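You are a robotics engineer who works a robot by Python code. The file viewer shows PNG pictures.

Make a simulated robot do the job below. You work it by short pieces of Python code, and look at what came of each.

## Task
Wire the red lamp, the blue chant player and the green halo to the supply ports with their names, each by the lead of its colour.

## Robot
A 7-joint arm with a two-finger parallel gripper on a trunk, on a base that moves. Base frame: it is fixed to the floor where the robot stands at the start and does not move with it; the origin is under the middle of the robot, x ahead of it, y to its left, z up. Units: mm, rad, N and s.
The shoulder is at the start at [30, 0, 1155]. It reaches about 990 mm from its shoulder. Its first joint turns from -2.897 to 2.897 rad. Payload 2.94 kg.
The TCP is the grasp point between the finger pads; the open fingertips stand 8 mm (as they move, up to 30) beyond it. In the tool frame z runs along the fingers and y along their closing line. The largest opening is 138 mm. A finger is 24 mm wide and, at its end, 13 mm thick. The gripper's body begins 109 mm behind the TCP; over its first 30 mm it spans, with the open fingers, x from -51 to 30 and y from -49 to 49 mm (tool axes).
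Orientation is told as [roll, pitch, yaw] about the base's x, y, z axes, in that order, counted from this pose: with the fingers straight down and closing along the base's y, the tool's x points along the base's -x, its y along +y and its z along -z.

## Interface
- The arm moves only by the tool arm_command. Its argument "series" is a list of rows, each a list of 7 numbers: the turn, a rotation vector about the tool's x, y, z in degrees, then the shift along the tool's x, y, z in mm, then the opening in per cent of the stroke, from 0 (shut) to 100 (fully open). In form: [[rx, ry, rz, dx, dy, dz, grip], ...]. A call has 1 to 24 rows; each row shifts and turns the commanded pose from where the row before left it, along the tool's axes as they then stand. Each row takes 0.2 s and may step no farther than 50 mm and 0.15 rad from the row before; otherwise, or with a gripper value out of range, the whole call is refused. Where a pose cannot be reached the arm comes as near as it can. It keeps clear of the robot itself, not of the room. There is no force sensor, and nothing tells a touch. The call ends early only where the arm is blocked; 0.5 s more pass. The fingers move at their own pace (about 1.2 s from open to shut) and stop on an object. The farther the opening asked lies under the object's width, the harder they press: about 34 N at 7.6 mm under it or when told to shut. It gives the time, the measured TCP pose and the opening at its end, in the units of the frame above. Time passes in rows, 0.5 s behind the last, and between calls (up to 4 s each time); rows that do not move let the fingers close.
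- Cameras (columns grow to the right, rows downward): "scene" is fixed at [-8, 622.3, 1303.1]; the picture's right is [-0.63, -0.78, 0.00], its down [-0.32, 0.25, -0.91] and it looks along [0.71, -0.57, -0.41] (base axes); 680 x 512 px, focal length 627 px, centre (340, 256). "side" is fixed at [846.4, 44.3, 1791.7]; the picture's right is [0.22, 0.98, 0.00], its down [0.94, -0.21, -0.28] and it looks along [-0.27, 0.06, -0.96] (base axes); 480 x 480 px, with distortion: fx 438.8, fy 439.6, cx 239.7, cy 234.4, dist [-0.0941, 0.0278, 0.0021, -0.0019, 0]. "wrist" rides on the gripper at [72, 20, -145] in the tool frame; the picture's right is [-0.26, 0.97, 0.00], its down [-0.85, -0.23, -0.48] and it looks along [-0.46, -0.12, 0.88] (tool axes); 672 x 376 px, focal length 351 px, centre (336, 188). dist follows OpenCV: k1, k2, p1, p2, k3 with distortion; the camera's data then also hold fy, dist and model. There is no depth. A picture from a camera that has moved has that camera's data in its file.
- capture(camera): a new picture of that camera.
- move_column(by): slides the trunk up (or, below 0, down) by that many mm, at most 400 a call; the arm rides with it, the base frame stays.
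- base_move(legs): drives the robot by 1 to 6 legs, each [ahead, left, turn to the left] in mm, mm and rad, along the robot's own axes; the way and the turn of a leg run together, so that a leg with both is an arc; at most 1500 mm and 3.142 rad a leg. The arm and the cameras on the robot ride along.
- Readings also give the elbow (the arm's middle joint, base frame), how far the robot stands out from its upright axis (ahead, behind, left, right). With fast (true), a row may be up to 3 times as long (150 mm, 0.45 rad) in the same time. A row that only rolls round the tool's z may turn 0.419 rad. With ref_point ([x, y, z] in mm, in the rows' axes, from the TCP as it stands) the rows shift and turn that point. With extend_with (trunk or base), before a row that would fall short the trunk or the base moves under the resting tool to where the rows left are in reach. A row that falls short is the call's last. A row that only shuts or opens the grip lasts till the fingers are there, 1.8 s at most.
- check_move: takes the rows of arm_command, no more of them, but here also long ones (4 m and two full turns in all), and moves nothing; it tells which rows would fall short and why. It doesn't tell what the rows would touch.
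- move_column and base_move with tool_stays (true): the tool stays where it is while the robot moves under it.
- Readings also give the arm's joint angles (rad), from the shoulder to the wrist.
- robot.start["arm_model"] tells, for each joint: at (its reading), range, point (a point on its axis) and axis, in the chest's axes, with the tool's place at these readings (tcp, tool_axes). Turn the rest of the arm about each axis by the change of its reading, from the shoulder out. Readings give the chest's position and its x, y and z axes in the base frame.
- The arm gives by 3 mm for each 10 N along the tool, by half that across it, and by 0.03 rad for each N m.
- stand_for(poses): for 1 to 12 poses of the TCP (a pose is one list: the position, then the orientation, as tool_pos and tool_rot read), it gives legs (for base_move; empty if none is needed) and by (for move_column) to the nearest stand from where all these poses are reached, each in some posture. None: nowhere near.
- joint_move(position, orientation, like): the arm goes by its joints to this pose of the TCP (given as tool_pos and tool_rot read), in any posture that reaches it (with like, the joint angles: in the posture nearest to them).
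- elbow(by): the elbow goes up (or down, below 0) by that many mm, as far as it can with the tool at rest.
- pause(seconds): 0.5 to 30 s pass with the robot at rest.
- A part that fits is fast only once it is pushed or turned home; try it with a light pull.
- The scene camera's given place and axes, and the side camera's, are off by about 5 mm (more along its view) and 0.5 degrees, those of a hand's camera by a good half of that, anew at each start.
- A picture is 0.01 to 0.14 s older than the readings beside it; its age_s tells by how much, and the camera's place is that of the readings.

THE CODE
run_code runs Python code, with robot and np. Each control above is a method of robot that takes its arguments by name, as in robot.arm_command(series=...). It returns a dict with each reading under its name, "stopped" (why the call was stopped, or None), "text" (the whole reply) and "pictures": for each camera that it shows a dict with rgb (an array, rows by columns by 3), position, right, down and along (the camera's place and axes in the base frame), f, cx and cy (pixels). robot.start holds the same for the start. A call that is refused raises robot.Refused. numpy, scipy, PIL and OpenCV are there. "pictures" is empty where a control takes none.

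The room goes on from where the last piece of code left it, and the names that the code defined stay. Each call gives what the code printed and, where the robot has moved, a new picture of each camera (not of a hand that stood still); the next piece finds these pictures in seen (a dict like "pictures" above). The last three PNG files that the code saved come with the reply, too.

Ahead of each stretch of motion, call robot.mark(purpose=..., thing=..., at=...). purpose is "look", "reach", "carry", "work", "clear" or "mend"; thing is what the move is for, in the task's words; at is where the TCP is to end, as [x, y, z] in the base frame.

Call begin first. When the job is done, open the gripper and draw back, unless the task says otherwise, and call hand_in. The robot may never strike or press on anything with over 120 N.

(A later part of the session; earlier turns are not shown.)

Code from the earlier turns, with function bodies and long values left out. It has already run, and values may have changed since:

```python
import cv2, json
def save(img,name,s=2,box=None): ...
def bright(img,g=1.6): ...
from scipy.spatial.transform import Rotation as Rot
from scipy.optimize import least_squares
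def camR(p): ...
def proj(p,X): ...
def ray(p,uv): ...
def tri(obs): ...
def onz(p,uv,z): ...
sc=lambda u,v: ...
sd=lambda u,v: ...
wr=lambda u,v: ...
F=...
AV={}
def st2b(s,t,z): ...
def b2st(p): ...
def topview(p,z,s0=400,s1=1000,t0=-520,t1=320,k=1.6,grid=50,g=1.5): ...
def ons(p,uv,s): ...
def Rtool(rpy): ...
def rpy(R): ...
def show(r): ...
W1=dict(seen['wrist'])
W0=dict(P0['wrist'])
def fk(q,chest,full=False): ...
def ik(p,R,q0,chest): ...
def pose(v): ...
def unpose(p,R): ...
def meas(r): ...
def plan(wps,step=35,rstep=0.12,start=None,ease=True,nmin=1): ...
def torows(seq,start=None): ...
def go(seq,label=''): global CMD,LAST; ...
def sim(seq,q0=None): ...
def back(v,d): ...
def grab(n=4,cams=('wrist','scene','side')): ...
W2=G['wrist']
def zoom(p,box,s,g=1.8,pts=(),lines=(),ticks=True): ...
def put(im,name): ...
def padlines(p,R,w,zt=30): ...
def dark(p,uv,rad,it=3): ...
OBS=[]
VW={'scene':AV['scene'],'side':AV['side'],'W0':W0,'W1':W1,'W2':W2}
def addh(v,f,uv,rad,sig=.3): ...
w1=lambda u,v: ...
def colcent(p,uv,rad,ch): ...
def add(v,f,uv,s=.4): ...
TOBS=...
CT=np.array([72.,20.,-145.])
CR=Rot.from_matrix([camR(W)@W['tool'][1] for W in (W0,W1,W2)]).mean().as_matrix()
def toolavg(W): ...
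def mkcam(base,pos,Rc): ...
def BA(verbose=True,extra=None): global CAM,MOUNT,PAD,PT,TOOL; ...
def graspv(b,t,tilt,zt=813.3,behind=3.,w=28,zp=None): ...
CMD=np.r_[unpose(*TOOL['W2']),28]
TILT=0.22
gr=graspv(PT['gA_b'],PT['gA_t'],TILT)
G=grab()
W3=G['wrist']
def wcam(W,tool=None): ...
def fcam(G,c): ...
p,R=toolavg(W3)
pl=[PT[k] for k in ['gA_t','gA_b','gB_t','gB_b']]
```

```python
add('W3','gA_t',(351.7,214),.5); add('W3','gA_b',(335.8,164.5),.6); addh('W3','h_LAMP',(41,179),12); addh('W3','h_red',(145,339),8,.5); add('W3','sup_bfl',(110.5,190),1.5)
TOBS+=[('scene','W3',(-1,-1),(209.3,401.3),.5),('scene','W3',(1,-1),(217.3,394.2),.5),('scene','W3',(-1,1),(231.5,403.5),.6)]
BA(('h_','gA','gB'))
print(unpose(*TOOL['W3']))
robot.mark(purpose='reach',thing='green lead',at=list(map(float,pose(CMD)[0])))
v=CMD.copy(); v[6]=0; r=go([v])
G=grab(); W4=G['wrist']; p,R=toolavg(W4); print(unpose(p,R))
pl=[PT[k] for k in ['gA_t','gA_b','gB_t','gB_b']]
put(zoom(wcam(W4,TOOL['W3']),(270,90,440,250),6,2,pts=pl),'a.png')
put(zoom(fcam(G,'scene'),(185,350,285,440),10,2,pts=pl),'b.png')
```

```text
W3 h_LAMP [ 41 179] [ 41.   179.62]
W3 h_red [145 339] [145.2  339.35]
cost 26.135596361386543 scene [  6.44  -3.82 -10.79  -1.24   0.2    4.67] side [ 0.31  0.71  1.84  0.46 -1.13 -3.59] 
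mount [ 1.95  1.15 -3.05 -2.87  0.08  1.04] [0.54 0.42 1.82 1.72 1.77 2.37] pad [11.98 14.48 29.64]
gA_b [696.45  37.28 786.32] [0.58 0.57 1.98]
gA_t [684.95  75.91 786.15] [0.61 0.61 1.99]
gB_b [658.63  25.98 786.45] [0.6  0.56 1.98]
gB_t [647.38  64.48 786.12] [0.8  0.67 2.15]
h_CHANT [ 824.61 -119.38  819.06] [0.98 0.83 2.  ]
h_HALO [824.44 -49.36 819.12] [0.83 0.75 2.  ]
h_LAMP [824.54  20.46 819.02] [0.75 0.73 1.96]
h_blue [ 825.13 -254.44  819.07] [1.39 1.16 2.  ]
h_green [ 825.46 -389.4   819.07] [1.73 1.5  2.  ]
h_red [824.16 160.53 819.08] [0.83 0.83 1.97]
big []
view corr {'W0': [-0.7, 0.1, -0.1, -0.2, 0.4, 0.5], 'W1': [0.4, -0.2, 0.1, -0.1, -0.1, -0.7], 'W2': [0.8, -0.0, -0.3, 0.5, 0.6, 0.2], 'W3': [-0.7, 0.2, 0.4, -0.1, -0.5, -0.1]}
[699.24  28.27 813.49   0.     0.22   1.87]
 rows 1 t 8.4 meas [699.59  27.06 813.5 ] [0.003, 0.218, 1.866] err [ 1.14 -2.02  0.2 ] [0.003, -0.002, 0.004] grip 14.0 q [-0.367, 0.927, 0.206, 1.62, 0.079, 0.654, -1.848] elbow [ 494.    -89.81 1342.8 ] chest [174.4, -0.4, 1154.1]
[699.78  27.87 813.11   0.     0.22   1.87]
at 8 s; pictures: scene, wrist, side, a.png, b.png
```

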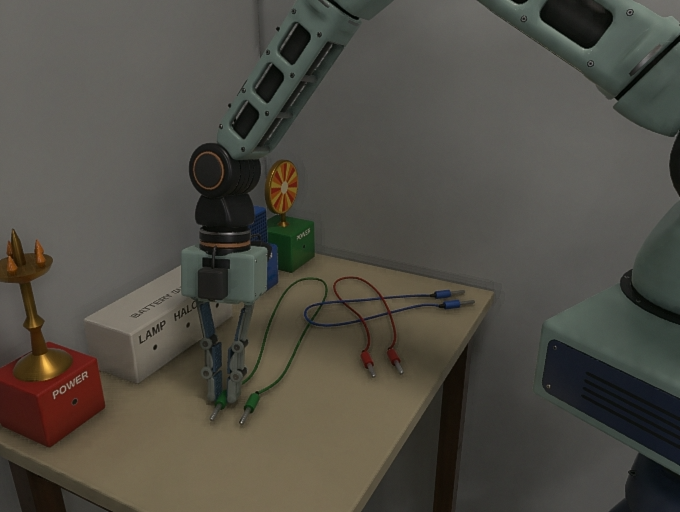

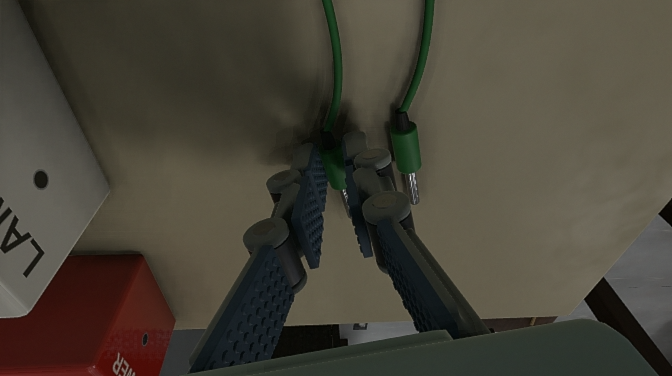

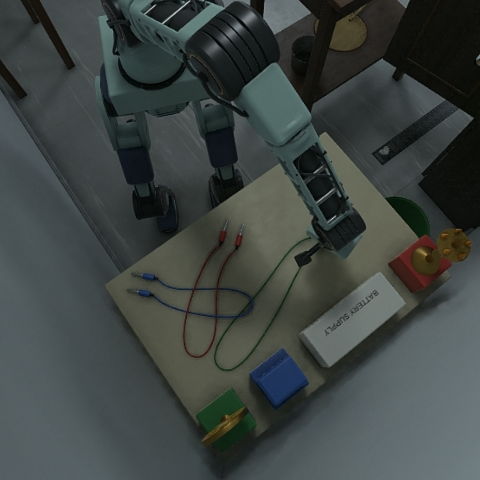

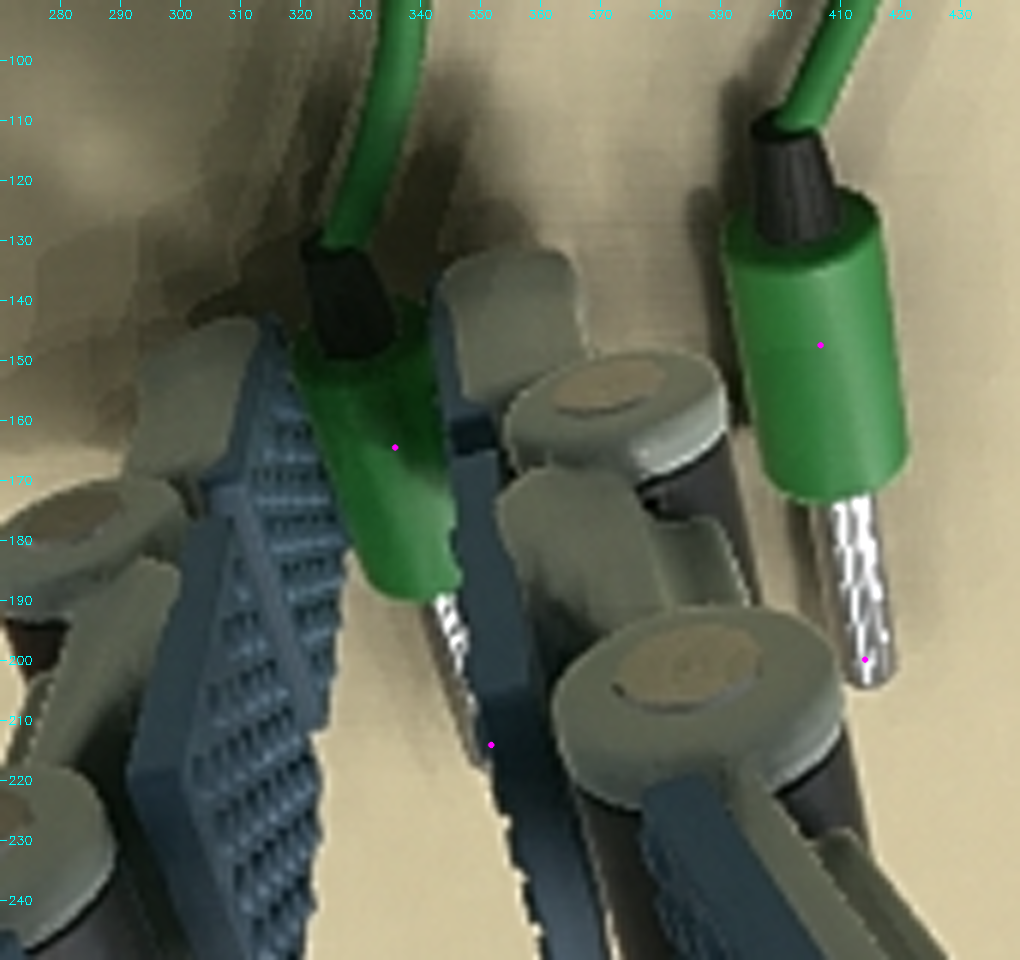

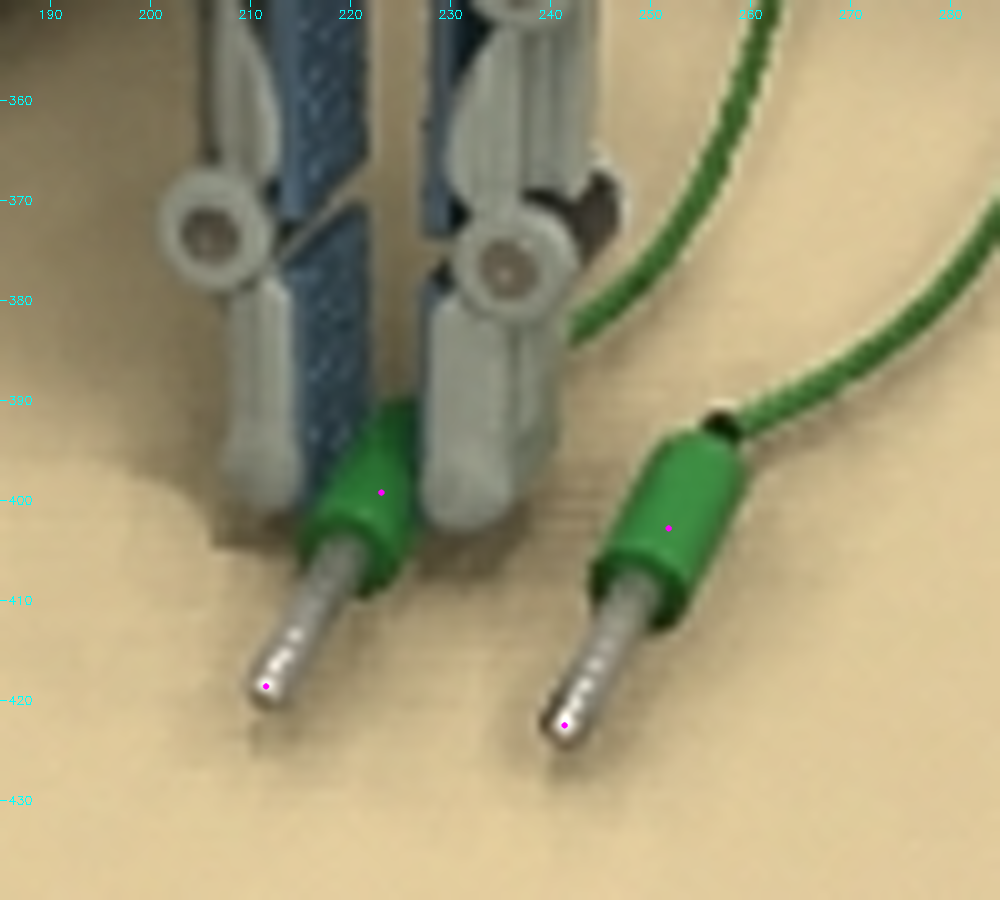

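```python
p,R=TOOL['W3']; TIP=R.T@(PT['gA_t']-p); BOD=R.T@(PT['gA_b']-p); print(TIP,BOD)
TIP[1]=0;BOD[1]=0
def at_tip(tipst,tilt,yaw=0,w=0,tip=None,roll=0):
    tip=TIP if tip is None else tip
    v=np.array([0,0,0,roll,tilt,yaw,w],float); R=pose(v)[1]; v[:3]=np.array(tipst)-b2st(R@tip); return v
H={k[2:]:b2st(v) for k,v in PT.items() if k.startswith('h_')}
pre=at_tip(H['green']+[-34,11,6],TILT); print(pre)
CMD=np.r_[unpose(*TOOL['W3']),0]
w1_=CMD+[4,-12,40,0,0,-.1,0]
seq=plan([w1_,[725,-110,900,0,TILT,1.1,0],[742,-270,895,0,TILT,.3,0],pre],step=35,rstep=.13); print(len(seq)); sim(seq)
print(robot.check_move(series=torows(seq[:24]))['text'])
robot.mark(purpose='carry',thing='green lead',at=list(map(float,pose(pre)[0])))
r=go(seq)
G=grab(); W5=G['wrist']; p,R=toolavg(W5); print(unpose(p,R))
pl=[PT['h_green'],PT['h_blue'],p+R@TIP,p+R@BOD]
put(zoom(wcam(W5),(270,110,440,290),6,2.2,pts=pl),'a.png')
put(zoom(fcam(G,'scene'),(260,200,370,300),10,2,pts=pl),'b.png')
```

```text
[-42.6   -0.26  37.5 ] [-3.29 -0.01 28.57]
[ 741.71 -378.4   852.37    0.      0.22    0.      0.  ]
18
q [-0.04  0.94 -0.25  1.44  0.53  0.64 -0.91] e 0.0 elbow [ 472.3  -204.52 1339.82] wrist [ 682.35 -378.37 1117.81]
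every row is in reach
 rows 18 t 12.5 meas [ 741.19 -378.65  852.4 ] [-0.004, 0.22, -0.001] err [-0.51 -0.26  0.03] [-0.004, -0.0, -0.001] grip 14.0 q [-0.047, 0.944, -0.264, 1.44, 0.539, 0.644, -0.915] elbow [ 472.87 -202.54 1341.9 ] chest [174.3, -0.3, 1154.2]
[ 741.34 -378.67  852.63   -0.      0.22   -0.  ]
at 12 s; pictures: scene, wrist, side, a.png, b.png
```

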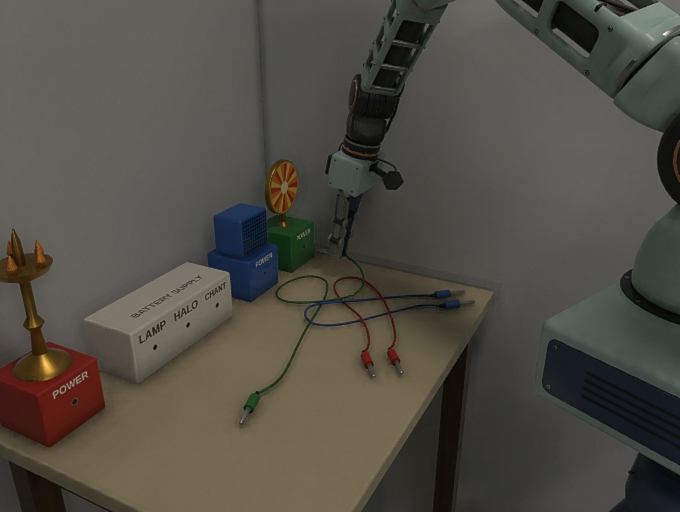

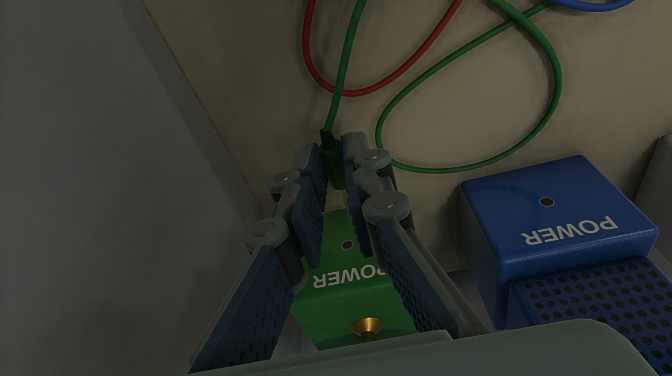

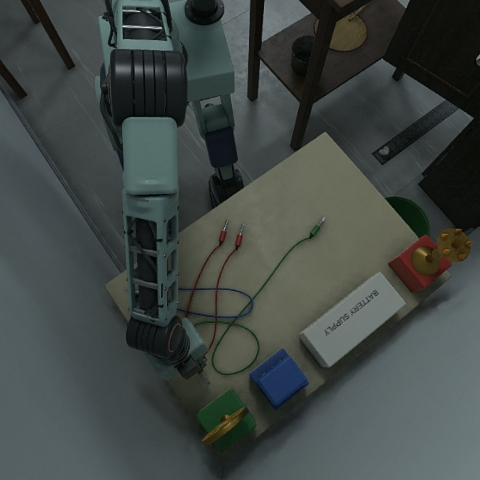

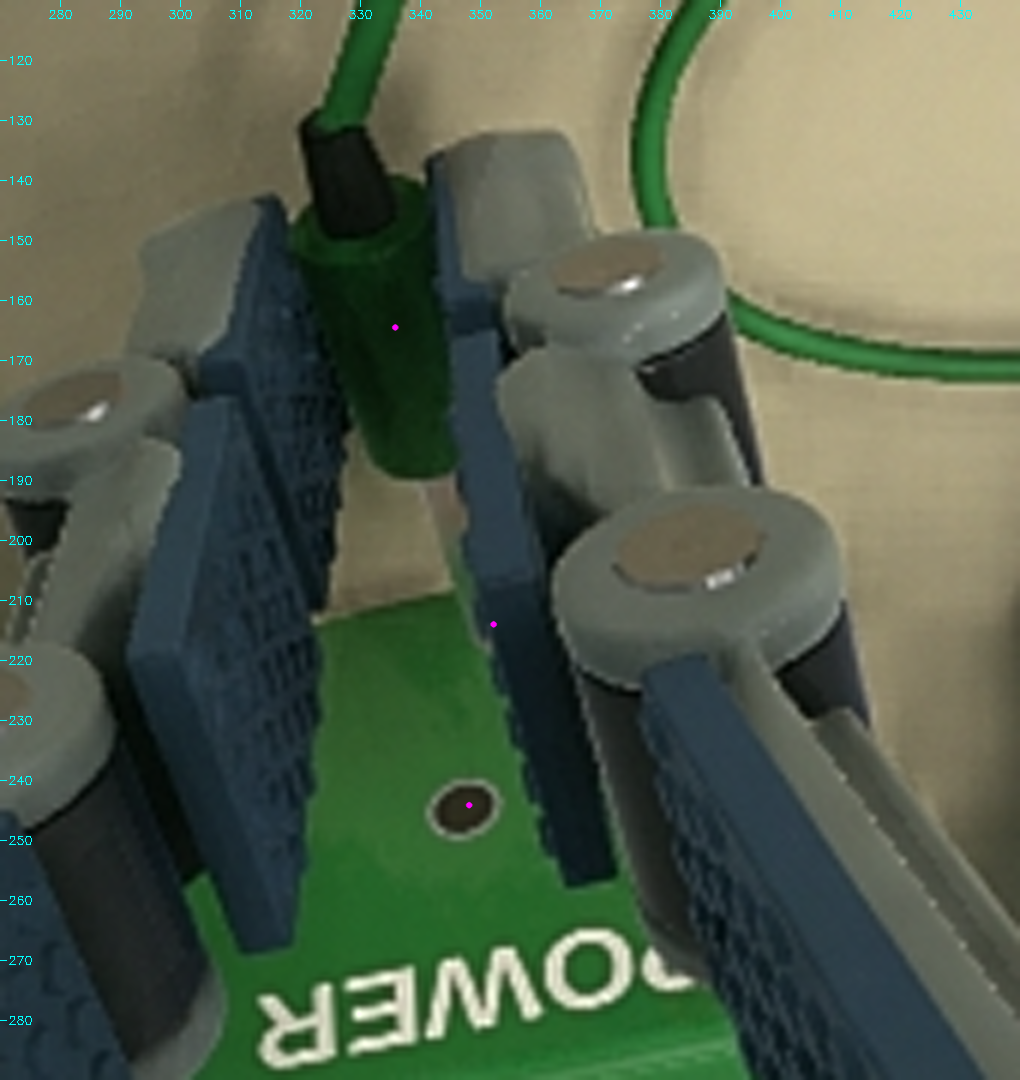

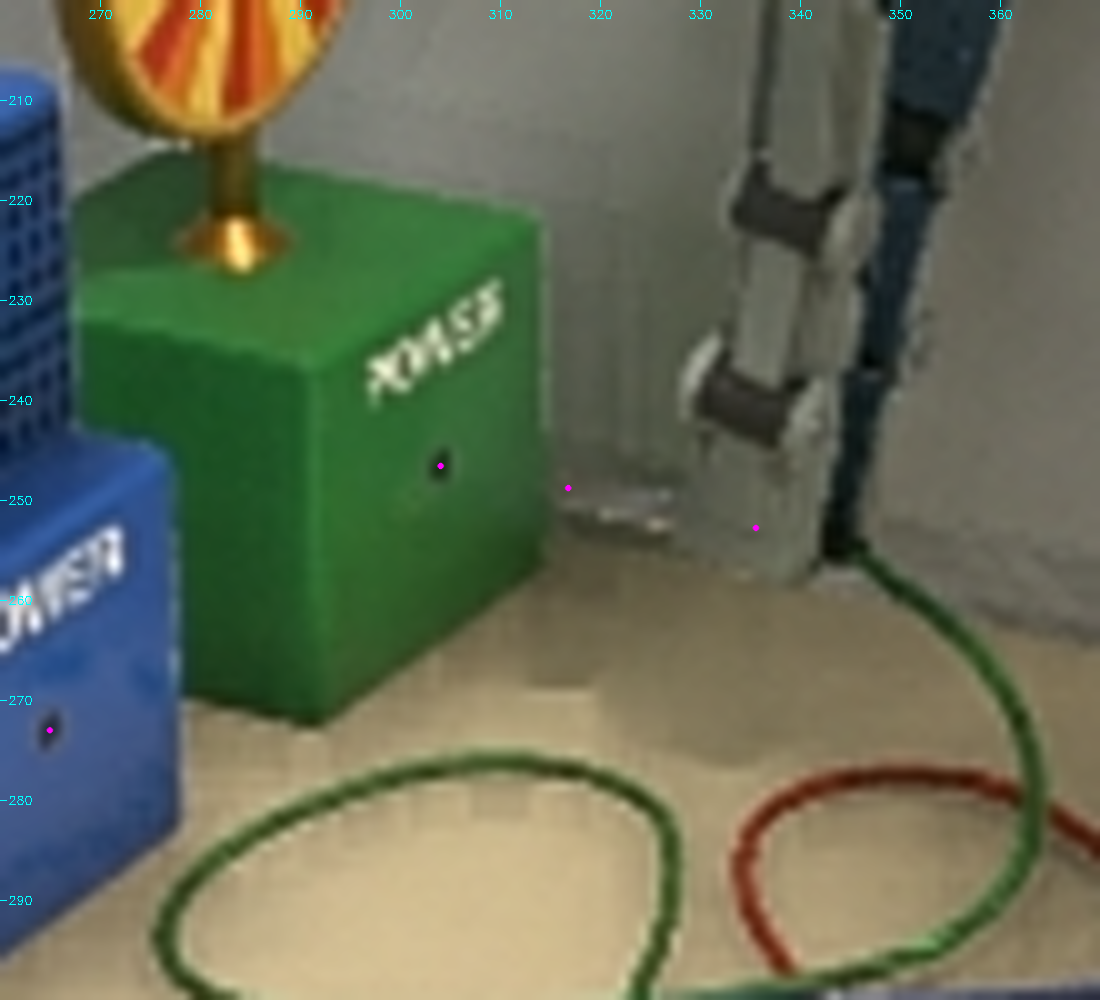

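```python
VW['W5']=W5
addh('W5','h_green',(347.3,245),7); addh('W5','h_blue',(546.5,202),8)
BA('h_')
print(unpose(*TOOL['W5']))
G5=grab(10)
p,R=TOOL['W5']; ax=(TIP-BOD)/np.linalg.norm(TIP-BOD)
def pinlines(cam,p,R,tip=None,bod=None,r=2.75):
    tip=TIP if tip is None else tip; bod=BOD if bod is None else bod
    a=p+R@tip; d=R@(tip-bod); d/=np.linalg.norm(d); b=a-d*27.3
    v=a-cam['position']; n=np.cross(d,v); n/=np.linalg.norm(n); m=np.cross(v/np.linalg.norm(v),n)
    if m@d<0: m=-m
    arc=[a+r*(np.cos(t)*n+np.sin(t)*m) for t in np.linspace(0,np.pi,7)]
    return [(b+r*n,a+r*n),(b-r*n,a-r*n)]+list(zip(arc[:-1],arc[1:]))
c=fcam(G5,'scene')
d=dict(c); d['f32']=np.clip(64+(c['f32']-AV['scene']['rgb']*np.median(c['f32'][200:240,380:420])/np.median(AV['scene']['rgb'][200:240,380:420]))*2.0,0,255)
box=(298,232,352,266)
put(np.vstack([zoom(c,box,18,2.2),zoom(c,box,18,2.2,pts=[PT['h_green']],lines=pinlines(c,p,R)+padlines(p,R,14.5,PAD[2]))]),'a.png')
c=fcam(G5,'side'); box=(180,355,235,410)
put(np.hstack([zoom(c,box,12,2.2),zoom(c,box,12,2.2,pts=[PT['h_green']],lines=pinlines(c,p,R))]),'b.png')
c=wcam(G5['wrist'],TOOL['W5']); box=(315,175,375,260)
ring=[PT['h_green']+st2b(0,3*np.cos(t),3*np.sin(t)) for t in np.linspace(0,2*np.pi,17)]
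put(np.hstack([zoom(c,box,12,2.5),zoom(c,box,12,2.5,lines=pinlines(c,p,R)+list(zip(ring[:-1],ring[1:])))]),'c.png')
```

```text
W5 h_green [347.3 245. ] [347.38 244.78]
W5 h_blue [546.5 202. ] [546.77 201.98]
cost 26.269122604271647 scene [  6.09  -3.73 -10.56  -1.56   0.33   4.68] side [ 0.48  0.63  2.49  0.58 -1.01 -3.44] 
mount [ 2.06  1.19 -3.38 -2.56  0.12  1.24] [0.47 0.39 1.73 1.59 1.69 1.84] pad [12.   14.49 29.39]
h_CHANT [ 824.83 -119.59  819.31] [0.78 0.69 1.94]
h_HALO [824.62 -49.51 819.36] [0.67 0.66 1.94]
h_LAMP [824.7   20.35 819.25] [0.59 0.69 1.91]
h_blue [ 825.53 -254.93  819.3 ] [0.65 0.75 1.92]
h_green [ 825.82 -390.01  819.29] [0.96 0.64 1.94]
h_red [824.3  160.51 819.32] [0.71 0.82 1.91]
big []
view corr {'W1': [0.4, -0.3, 0.1, -0.0, -0.3, -0.7], 'W2': [0.8, -0.0, -0.3, 0.5, 0.7, 0.1], 'W3': [-0.6, 0.1, 0.4, -0.2, -0.5, -0.1], 'W5': [-0.1, 0.0, -0.0, 0.0, 0.0, -0.1]}
[ 741.3  -378.61  852.6    -0.      0.22   -0.  ]
at 12 s; pictures: a.png, b.png, c.png
```

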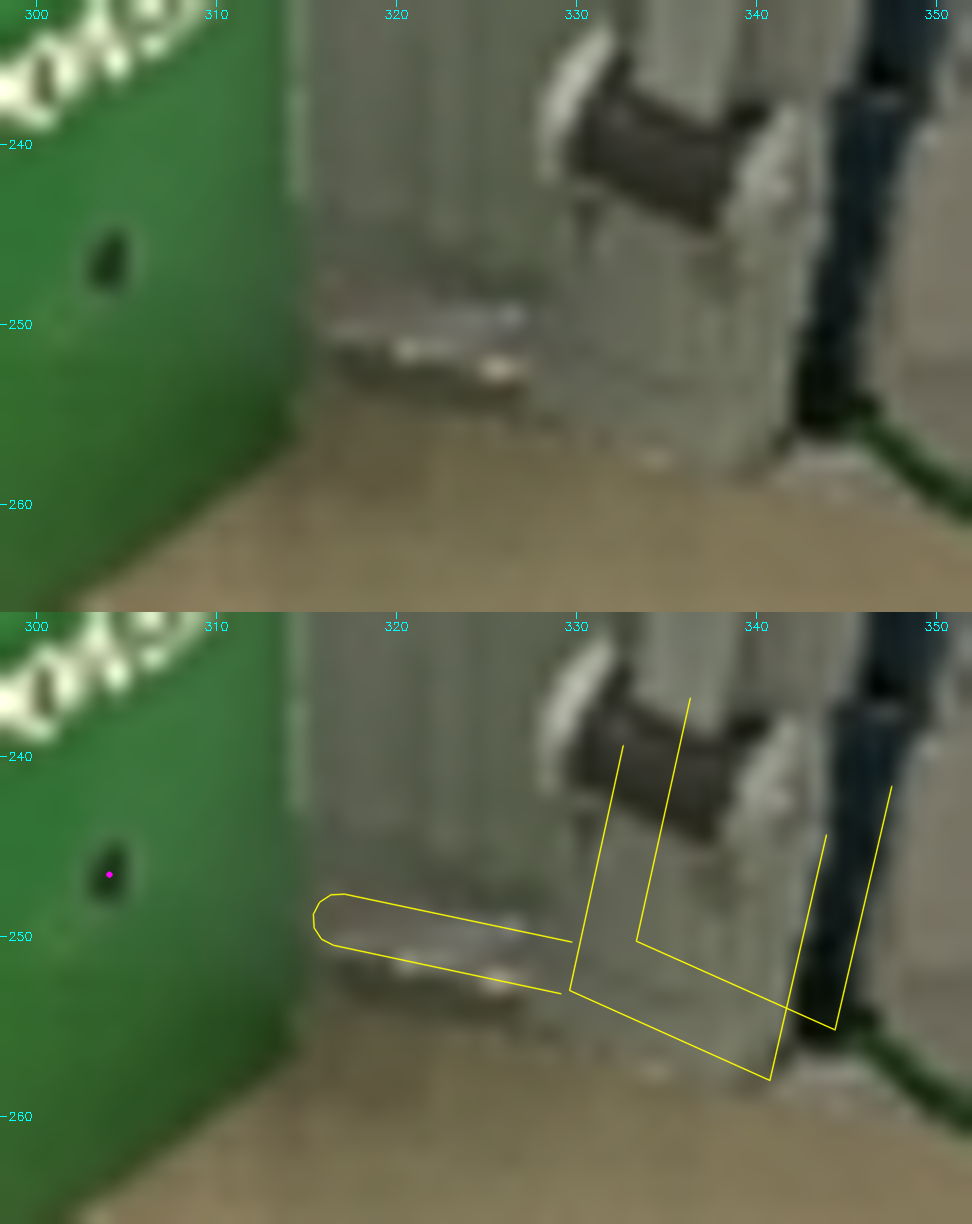

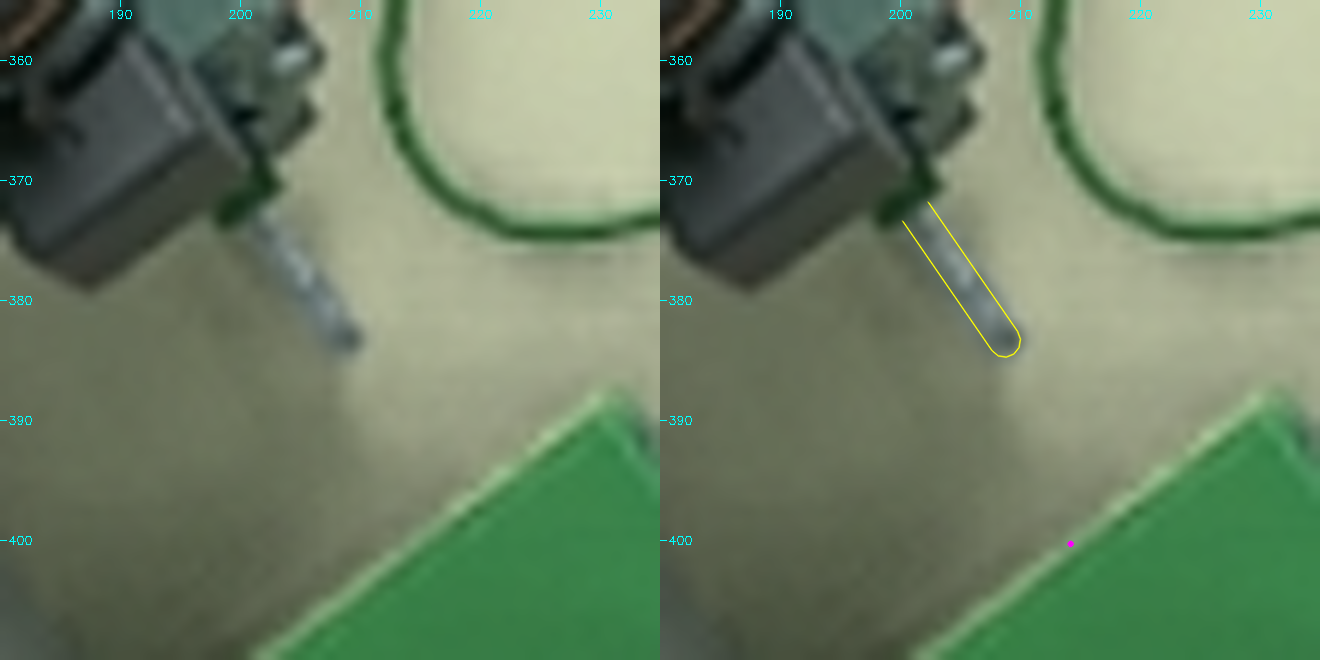

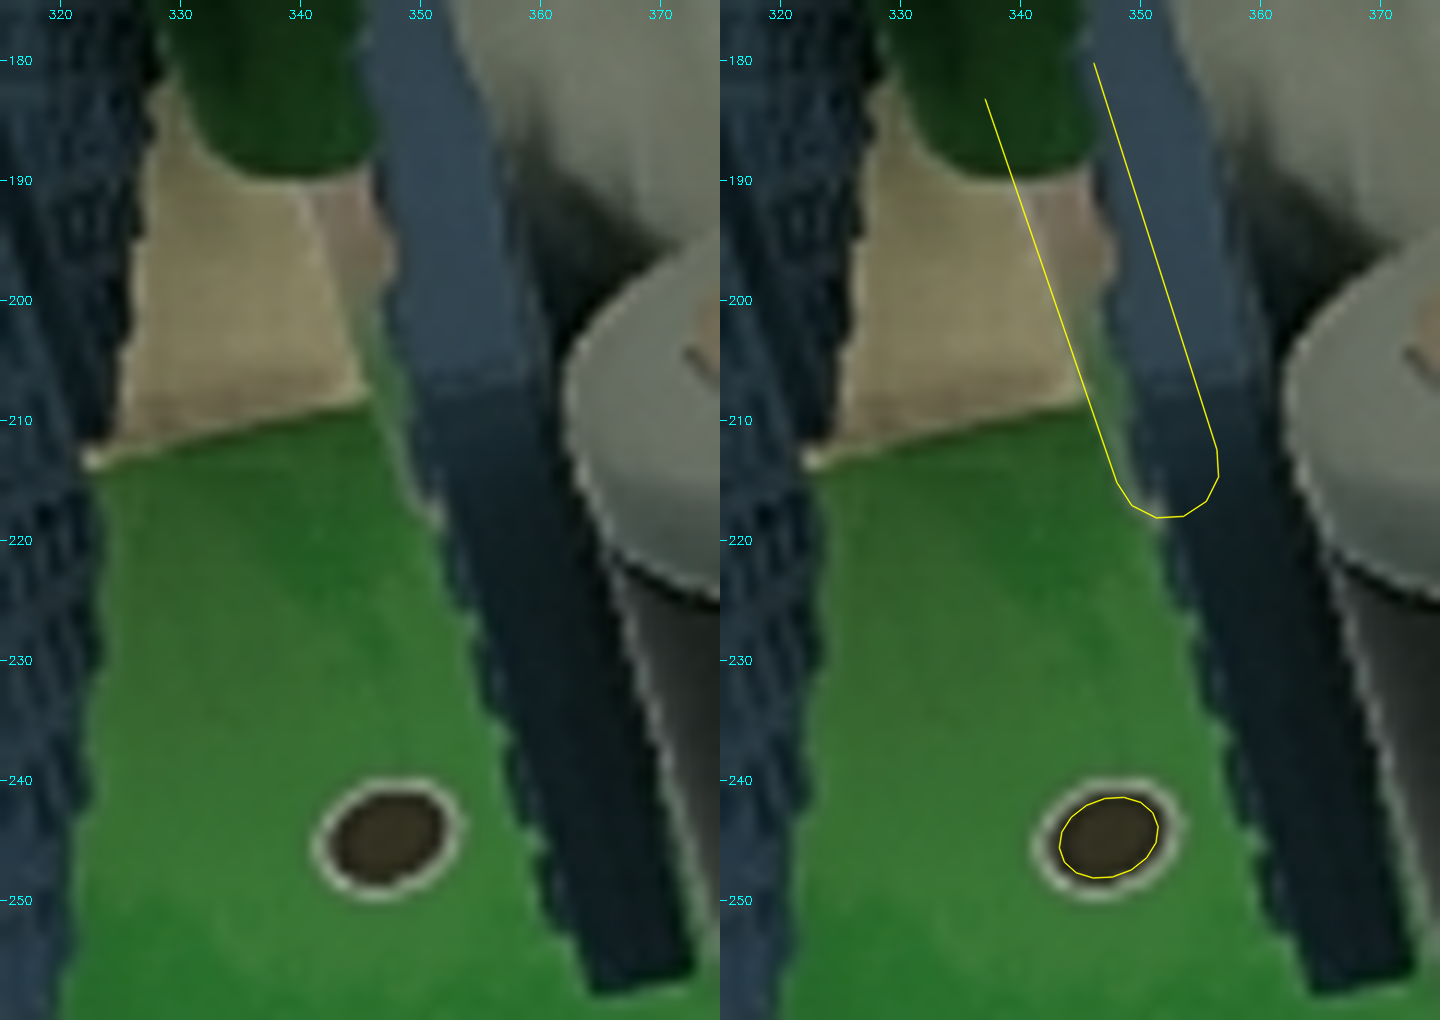

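```python
H={k[2:]:b2st(v) for k,v in PT.items() if k.startswith('h_')}
CMD=np.r_[unpose(*TOOL['W5']),0]
tg=at_tip(H['green']+[-8,0,0],TILT); print(tg)
robot.mark(purpose='carry',thing='green lead',at=list(map(float,pose(tg)[0])))
r=go(plan([tg],step=14))
def ringl(h,r=3.7):
    ring=[h+st2b(0,r*np.cos(t),r*np.sin(t)) for t in np.linspace(0,2*np.pi,17)]; return list(zip(ring[:-1],ring[1:]))
def check(hname,tool=None,gw=2.5):
    global G
    G=grab(6); W=G['wrist']; p,R=toolavg(W) if tool is None else tool; h=PT['h_'+hname]
    print('tool',unpose(p,R),'tip-hole',b2st(p+R@TIP)-b2st(h))
    c=wcam(W,(p,R)); box=(312,125,372,245)
    put(np.hstack([zoom(c,box,10,gw),zoom(c,box,10,gw,lines=pinlines(c,p,R)+ringl(h),pts=[p+R@BOD])]),'a.png')
    ims=[]
    for cn in ('scene','side'):
        c=fcam(G,cn); u=proj(c,(h+p+R@BOD)/2); box=(u[0]-30,u[1]-22,u[0]+30,u[1]+22); box=[int(box[0]),int(box[1]),int(box[0])+60,int(box[1])+44]
        ims.append(np.hstack([zoom(c,box,12,2),zoom(c,box,12,2,lines=pinlines(c,p,R)+ringl(h))]))
    put(np.vstack(ims),'b.png')
    return W
W6=check('green')
```

```text
[ 768.07 -390.01  846.59    0.      0.22    0.      0.  ]
 rows 4 t 13.8 meas [ 768.29 -388.59  846.4 ] [0.0, 0.225, 0.0] err [ 0.22  1.42 -0.19] [0.0, 0.005, 0.0] grip 14.0 q [-0.042, 1.023, -0.267, 1.295, 0.529, 0.705, -0.874] elbow [ 486.67 -211.66 1310.2 ] chest [174.4, -0.4, 1154.2]
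tool [ 768.19 -388.64  846.59    0.      0.22   -0.  ] tip-hole [-7.75  1.37  0.23]
at 14 s; pictures: scene, wrist, side, a.png, b.png
```

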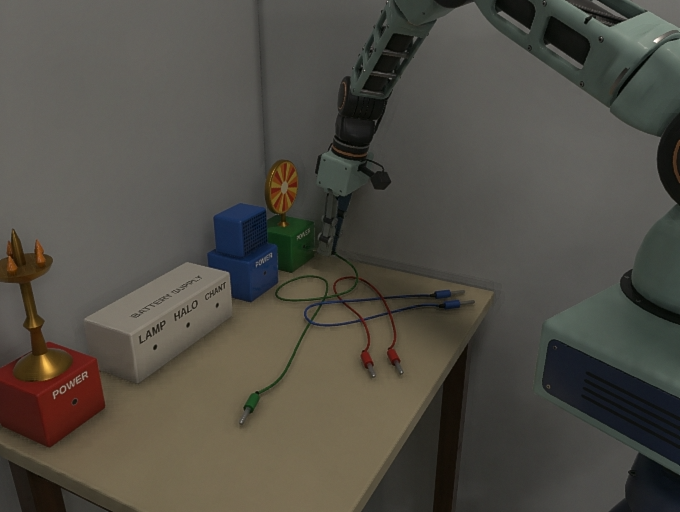

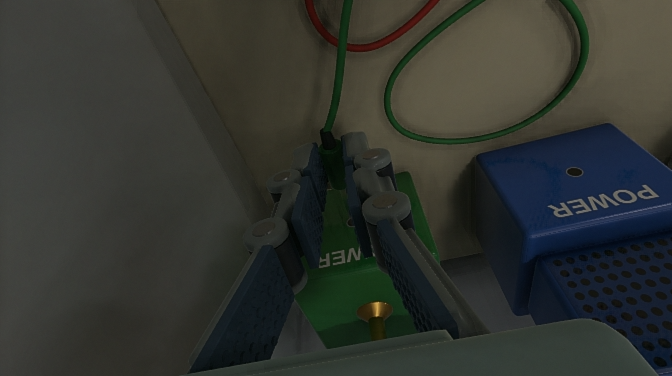

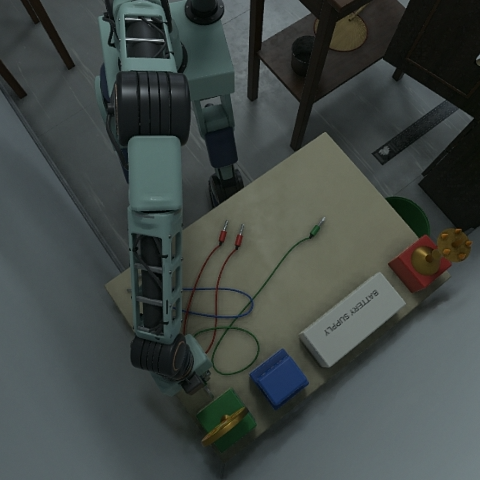

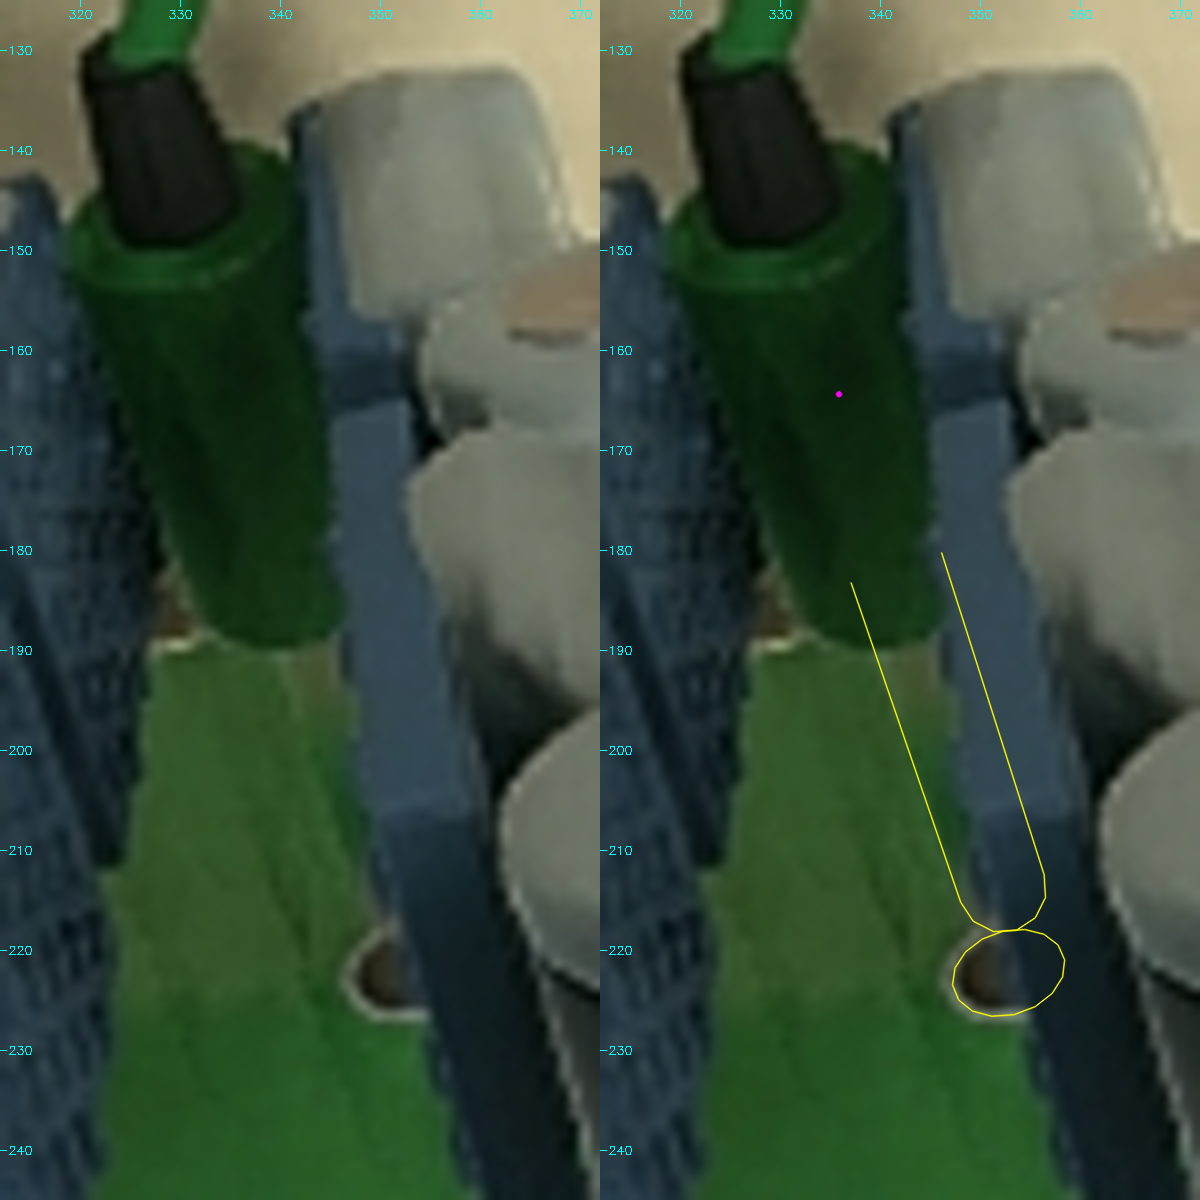

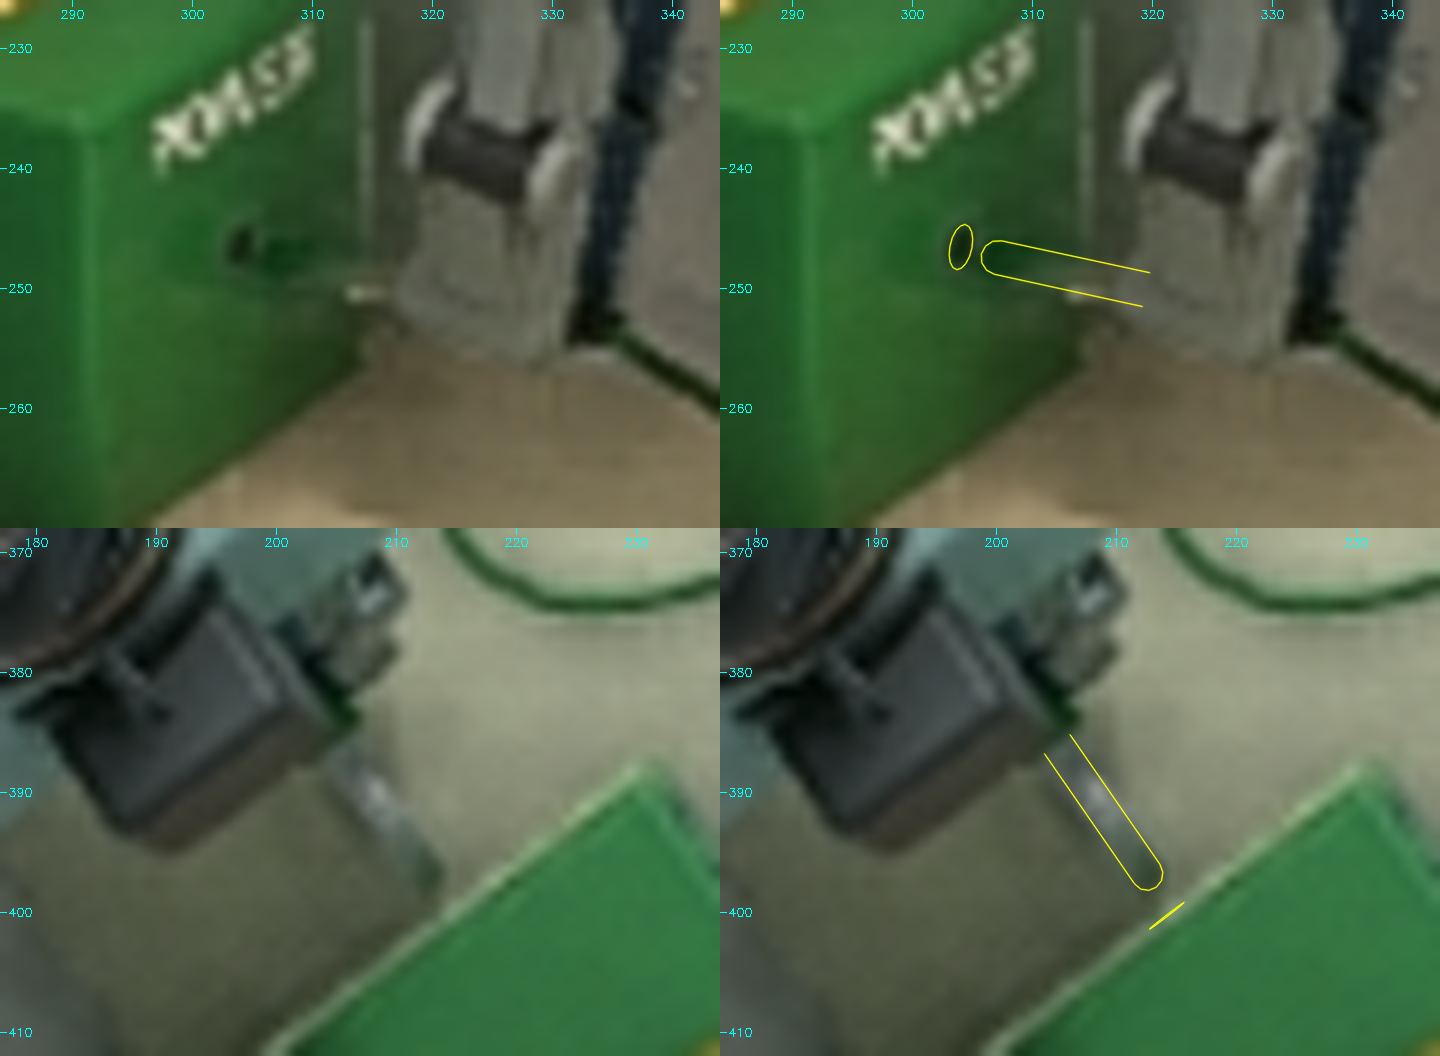

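```python
robot.mark(purpose='work',thing='green lead',at=list(map(float,pose(CMD+[18,-1,0,0,0,0,0])[0])))
a=CMD+[3,-1.1,-.1,0,0,0,0]
r=go([a,a+[4,0,0,0,0,0,0],a+[9,0,0,0,0,0,0],a+[14,0,0,0,0,0,0]])
W7=check('green')
```

```text
rows 4 t 15.0 meas [ 784.24 -389.81  845.2 ] [0.002, 0.223, 0.0] err [-0.83  1.3  -1.29] [0.002, 0.003, 0.0] grip 14.0 q [-0.047, 1.061, -0.276, 1.213, 0.518, 0.747, -0.841] elbow [ 491.71 -208.63 1300.9 ] chest [174.1, -0.4, 1154.2]
tool [ 784.13 -389.53  845.31    0.      0.22   -0.  ] tip-hole [ 8.16  0.51 -1.1 ]
at 15 s; pictures: scene, wrist, side, a.png, b.png
```

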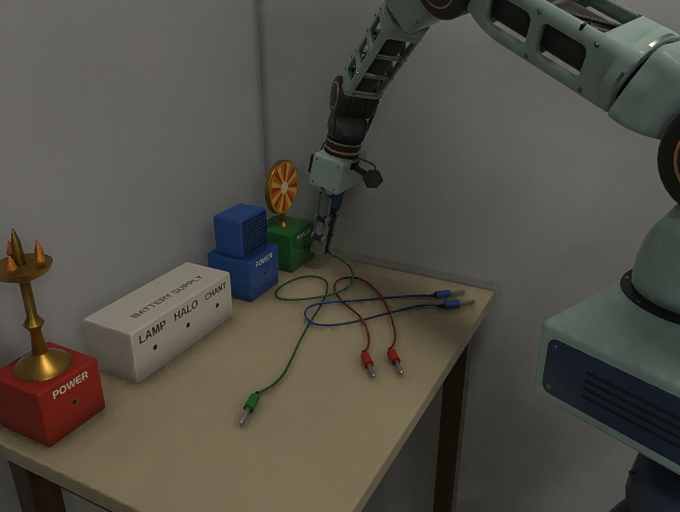

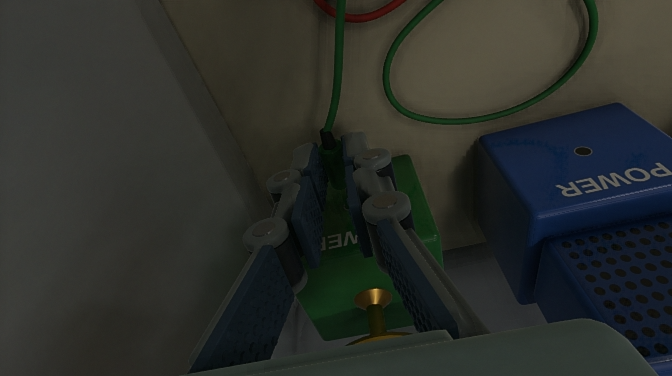

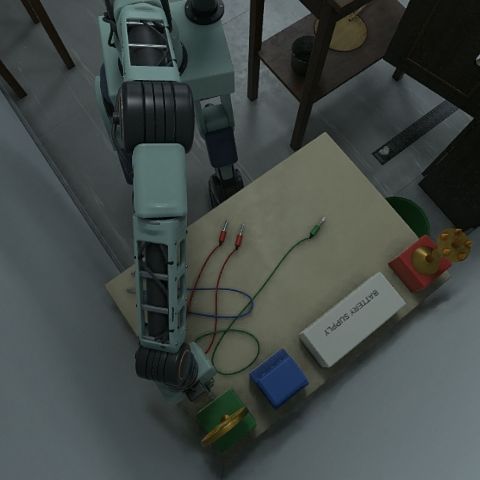

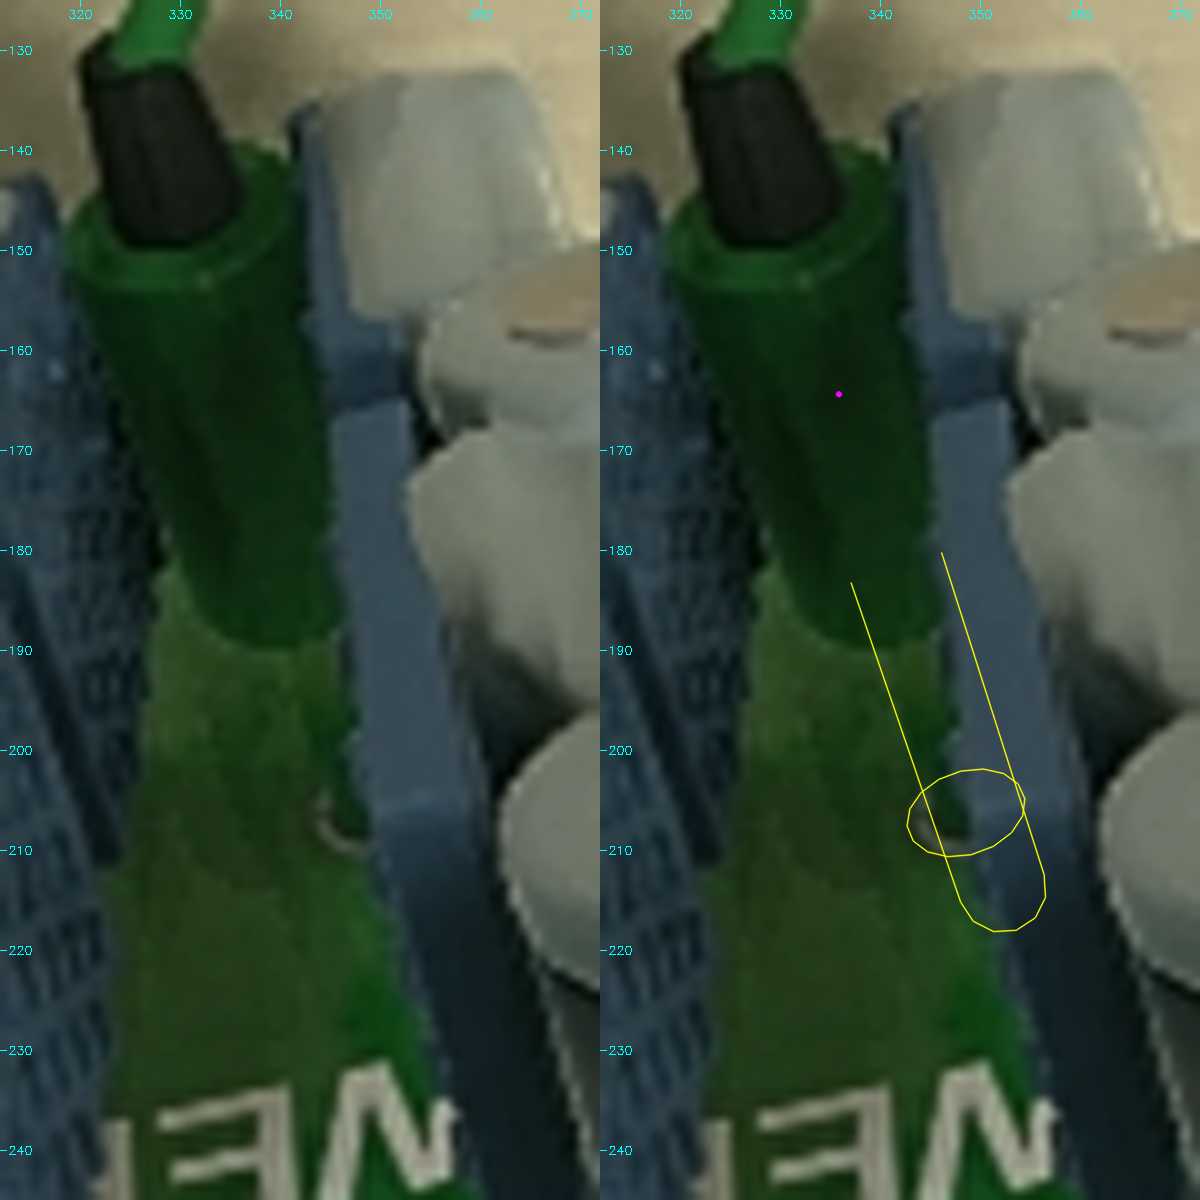

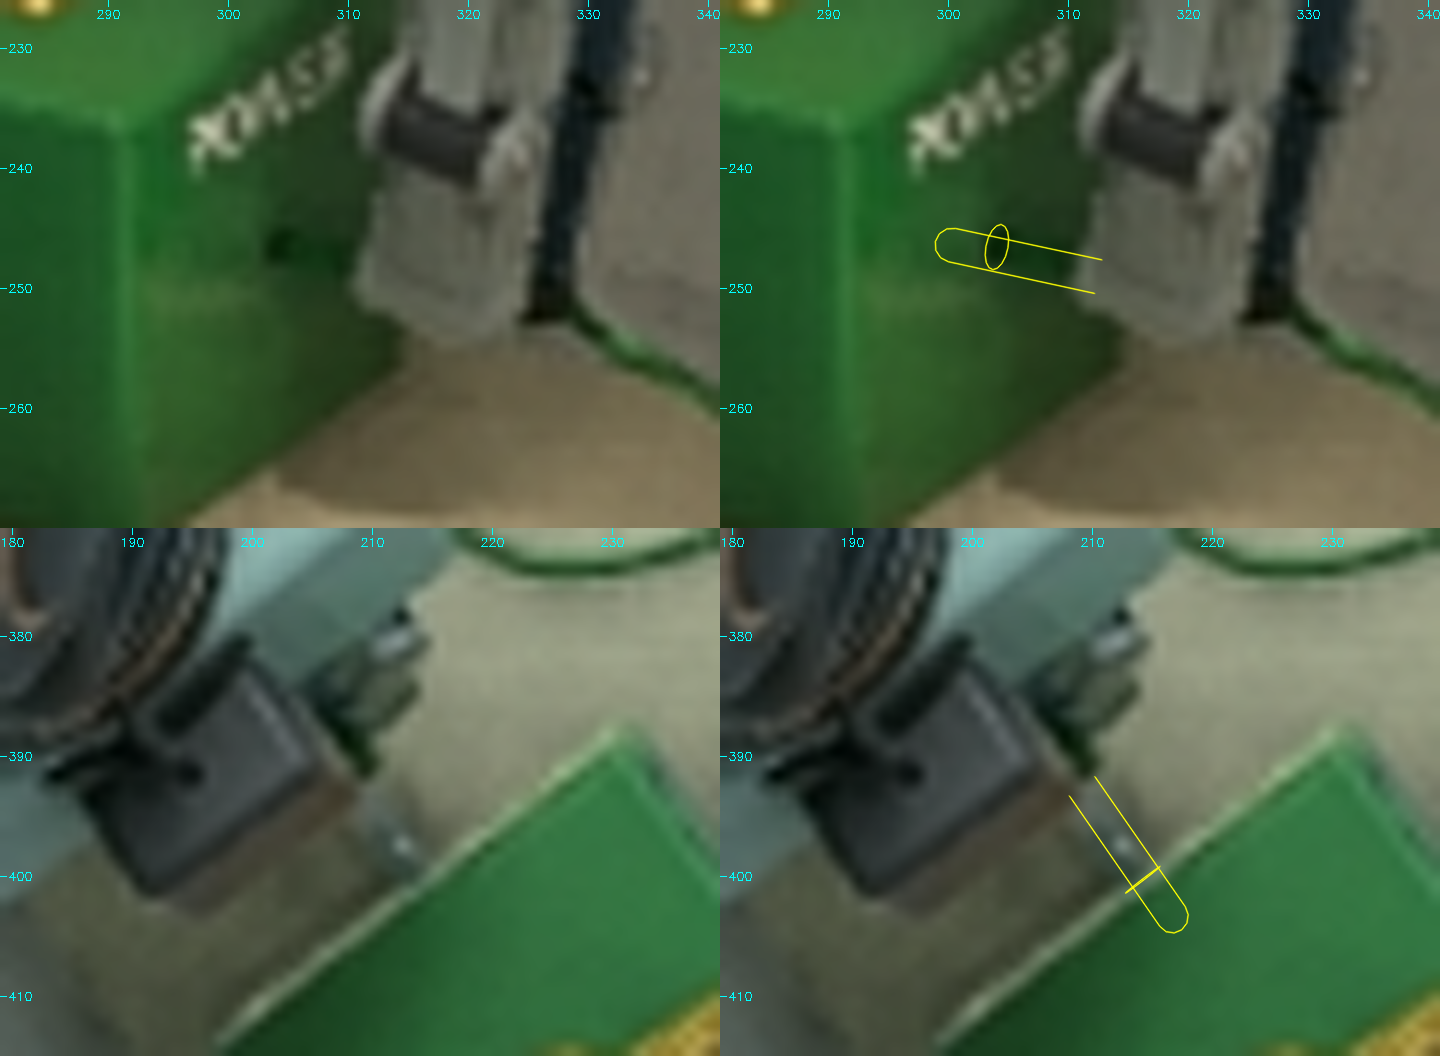

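```python
def boxshift(G,name):
    # shift of a box in the side picture against the start, in mm (s,t)
    t={'green':-390,'blue':-255,'red':160,'sup':-50}[name]; z={'green':857,'blue':927,'red':857,'sup':859}[name]; hw=125 if name=='sup' else 58
    ims=[topview(mkcam(x,CAM['side']['position'],camR(CAM['side'])),z,880,935,t-hw,t+hw,2,0).astype(np.float32).mean(2) for x in (AV['side'],G['side'])]
    try:
        cc,M=cv2.findTransformECC(ims[0],ims[1],np.eye(2,3,dtype=np.float32),cv2.MOTION_TRANSLATION)
        return np.round([-M[1,2]/2,-M[0,2]/2,cc],2)
    except Exception as e: return None
a=CMD.copy()
robot.mark(purpose='work',thing='green lead',at=list(map(float,pose(CMD+[19,0,0,0,0,0,0])[0])))
r=go([a+[d,0,.3,0,0,0,0] for d in (4,8,11,14)])
W8=check('green'); print(boxshift(G,'green'))
```

```text
rows 4 t 16.1 meas [ 793.61 -390.87  846.8 ] [0.004, 0.216, 0.002] err [-5.46  0.24  0.01] [0.004, -0.004, 0.002] grip 14.0 q [-0.051, 1.093, -0.283, 1.147, 0.506, 0.789, -0.812] elbow [ 497.13 -208.49 1290.1 ] chest [171.9, 0.4, 1154.1]
tool [ 793.68 -390.25  846.9     0.      0.22    0.  ] tip-hole [17.49 -0.05  0.1 ]
[-0.    0.01  1.  ]
at 16 s; pictures: scene, wrist, side, a.png, b.png
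```

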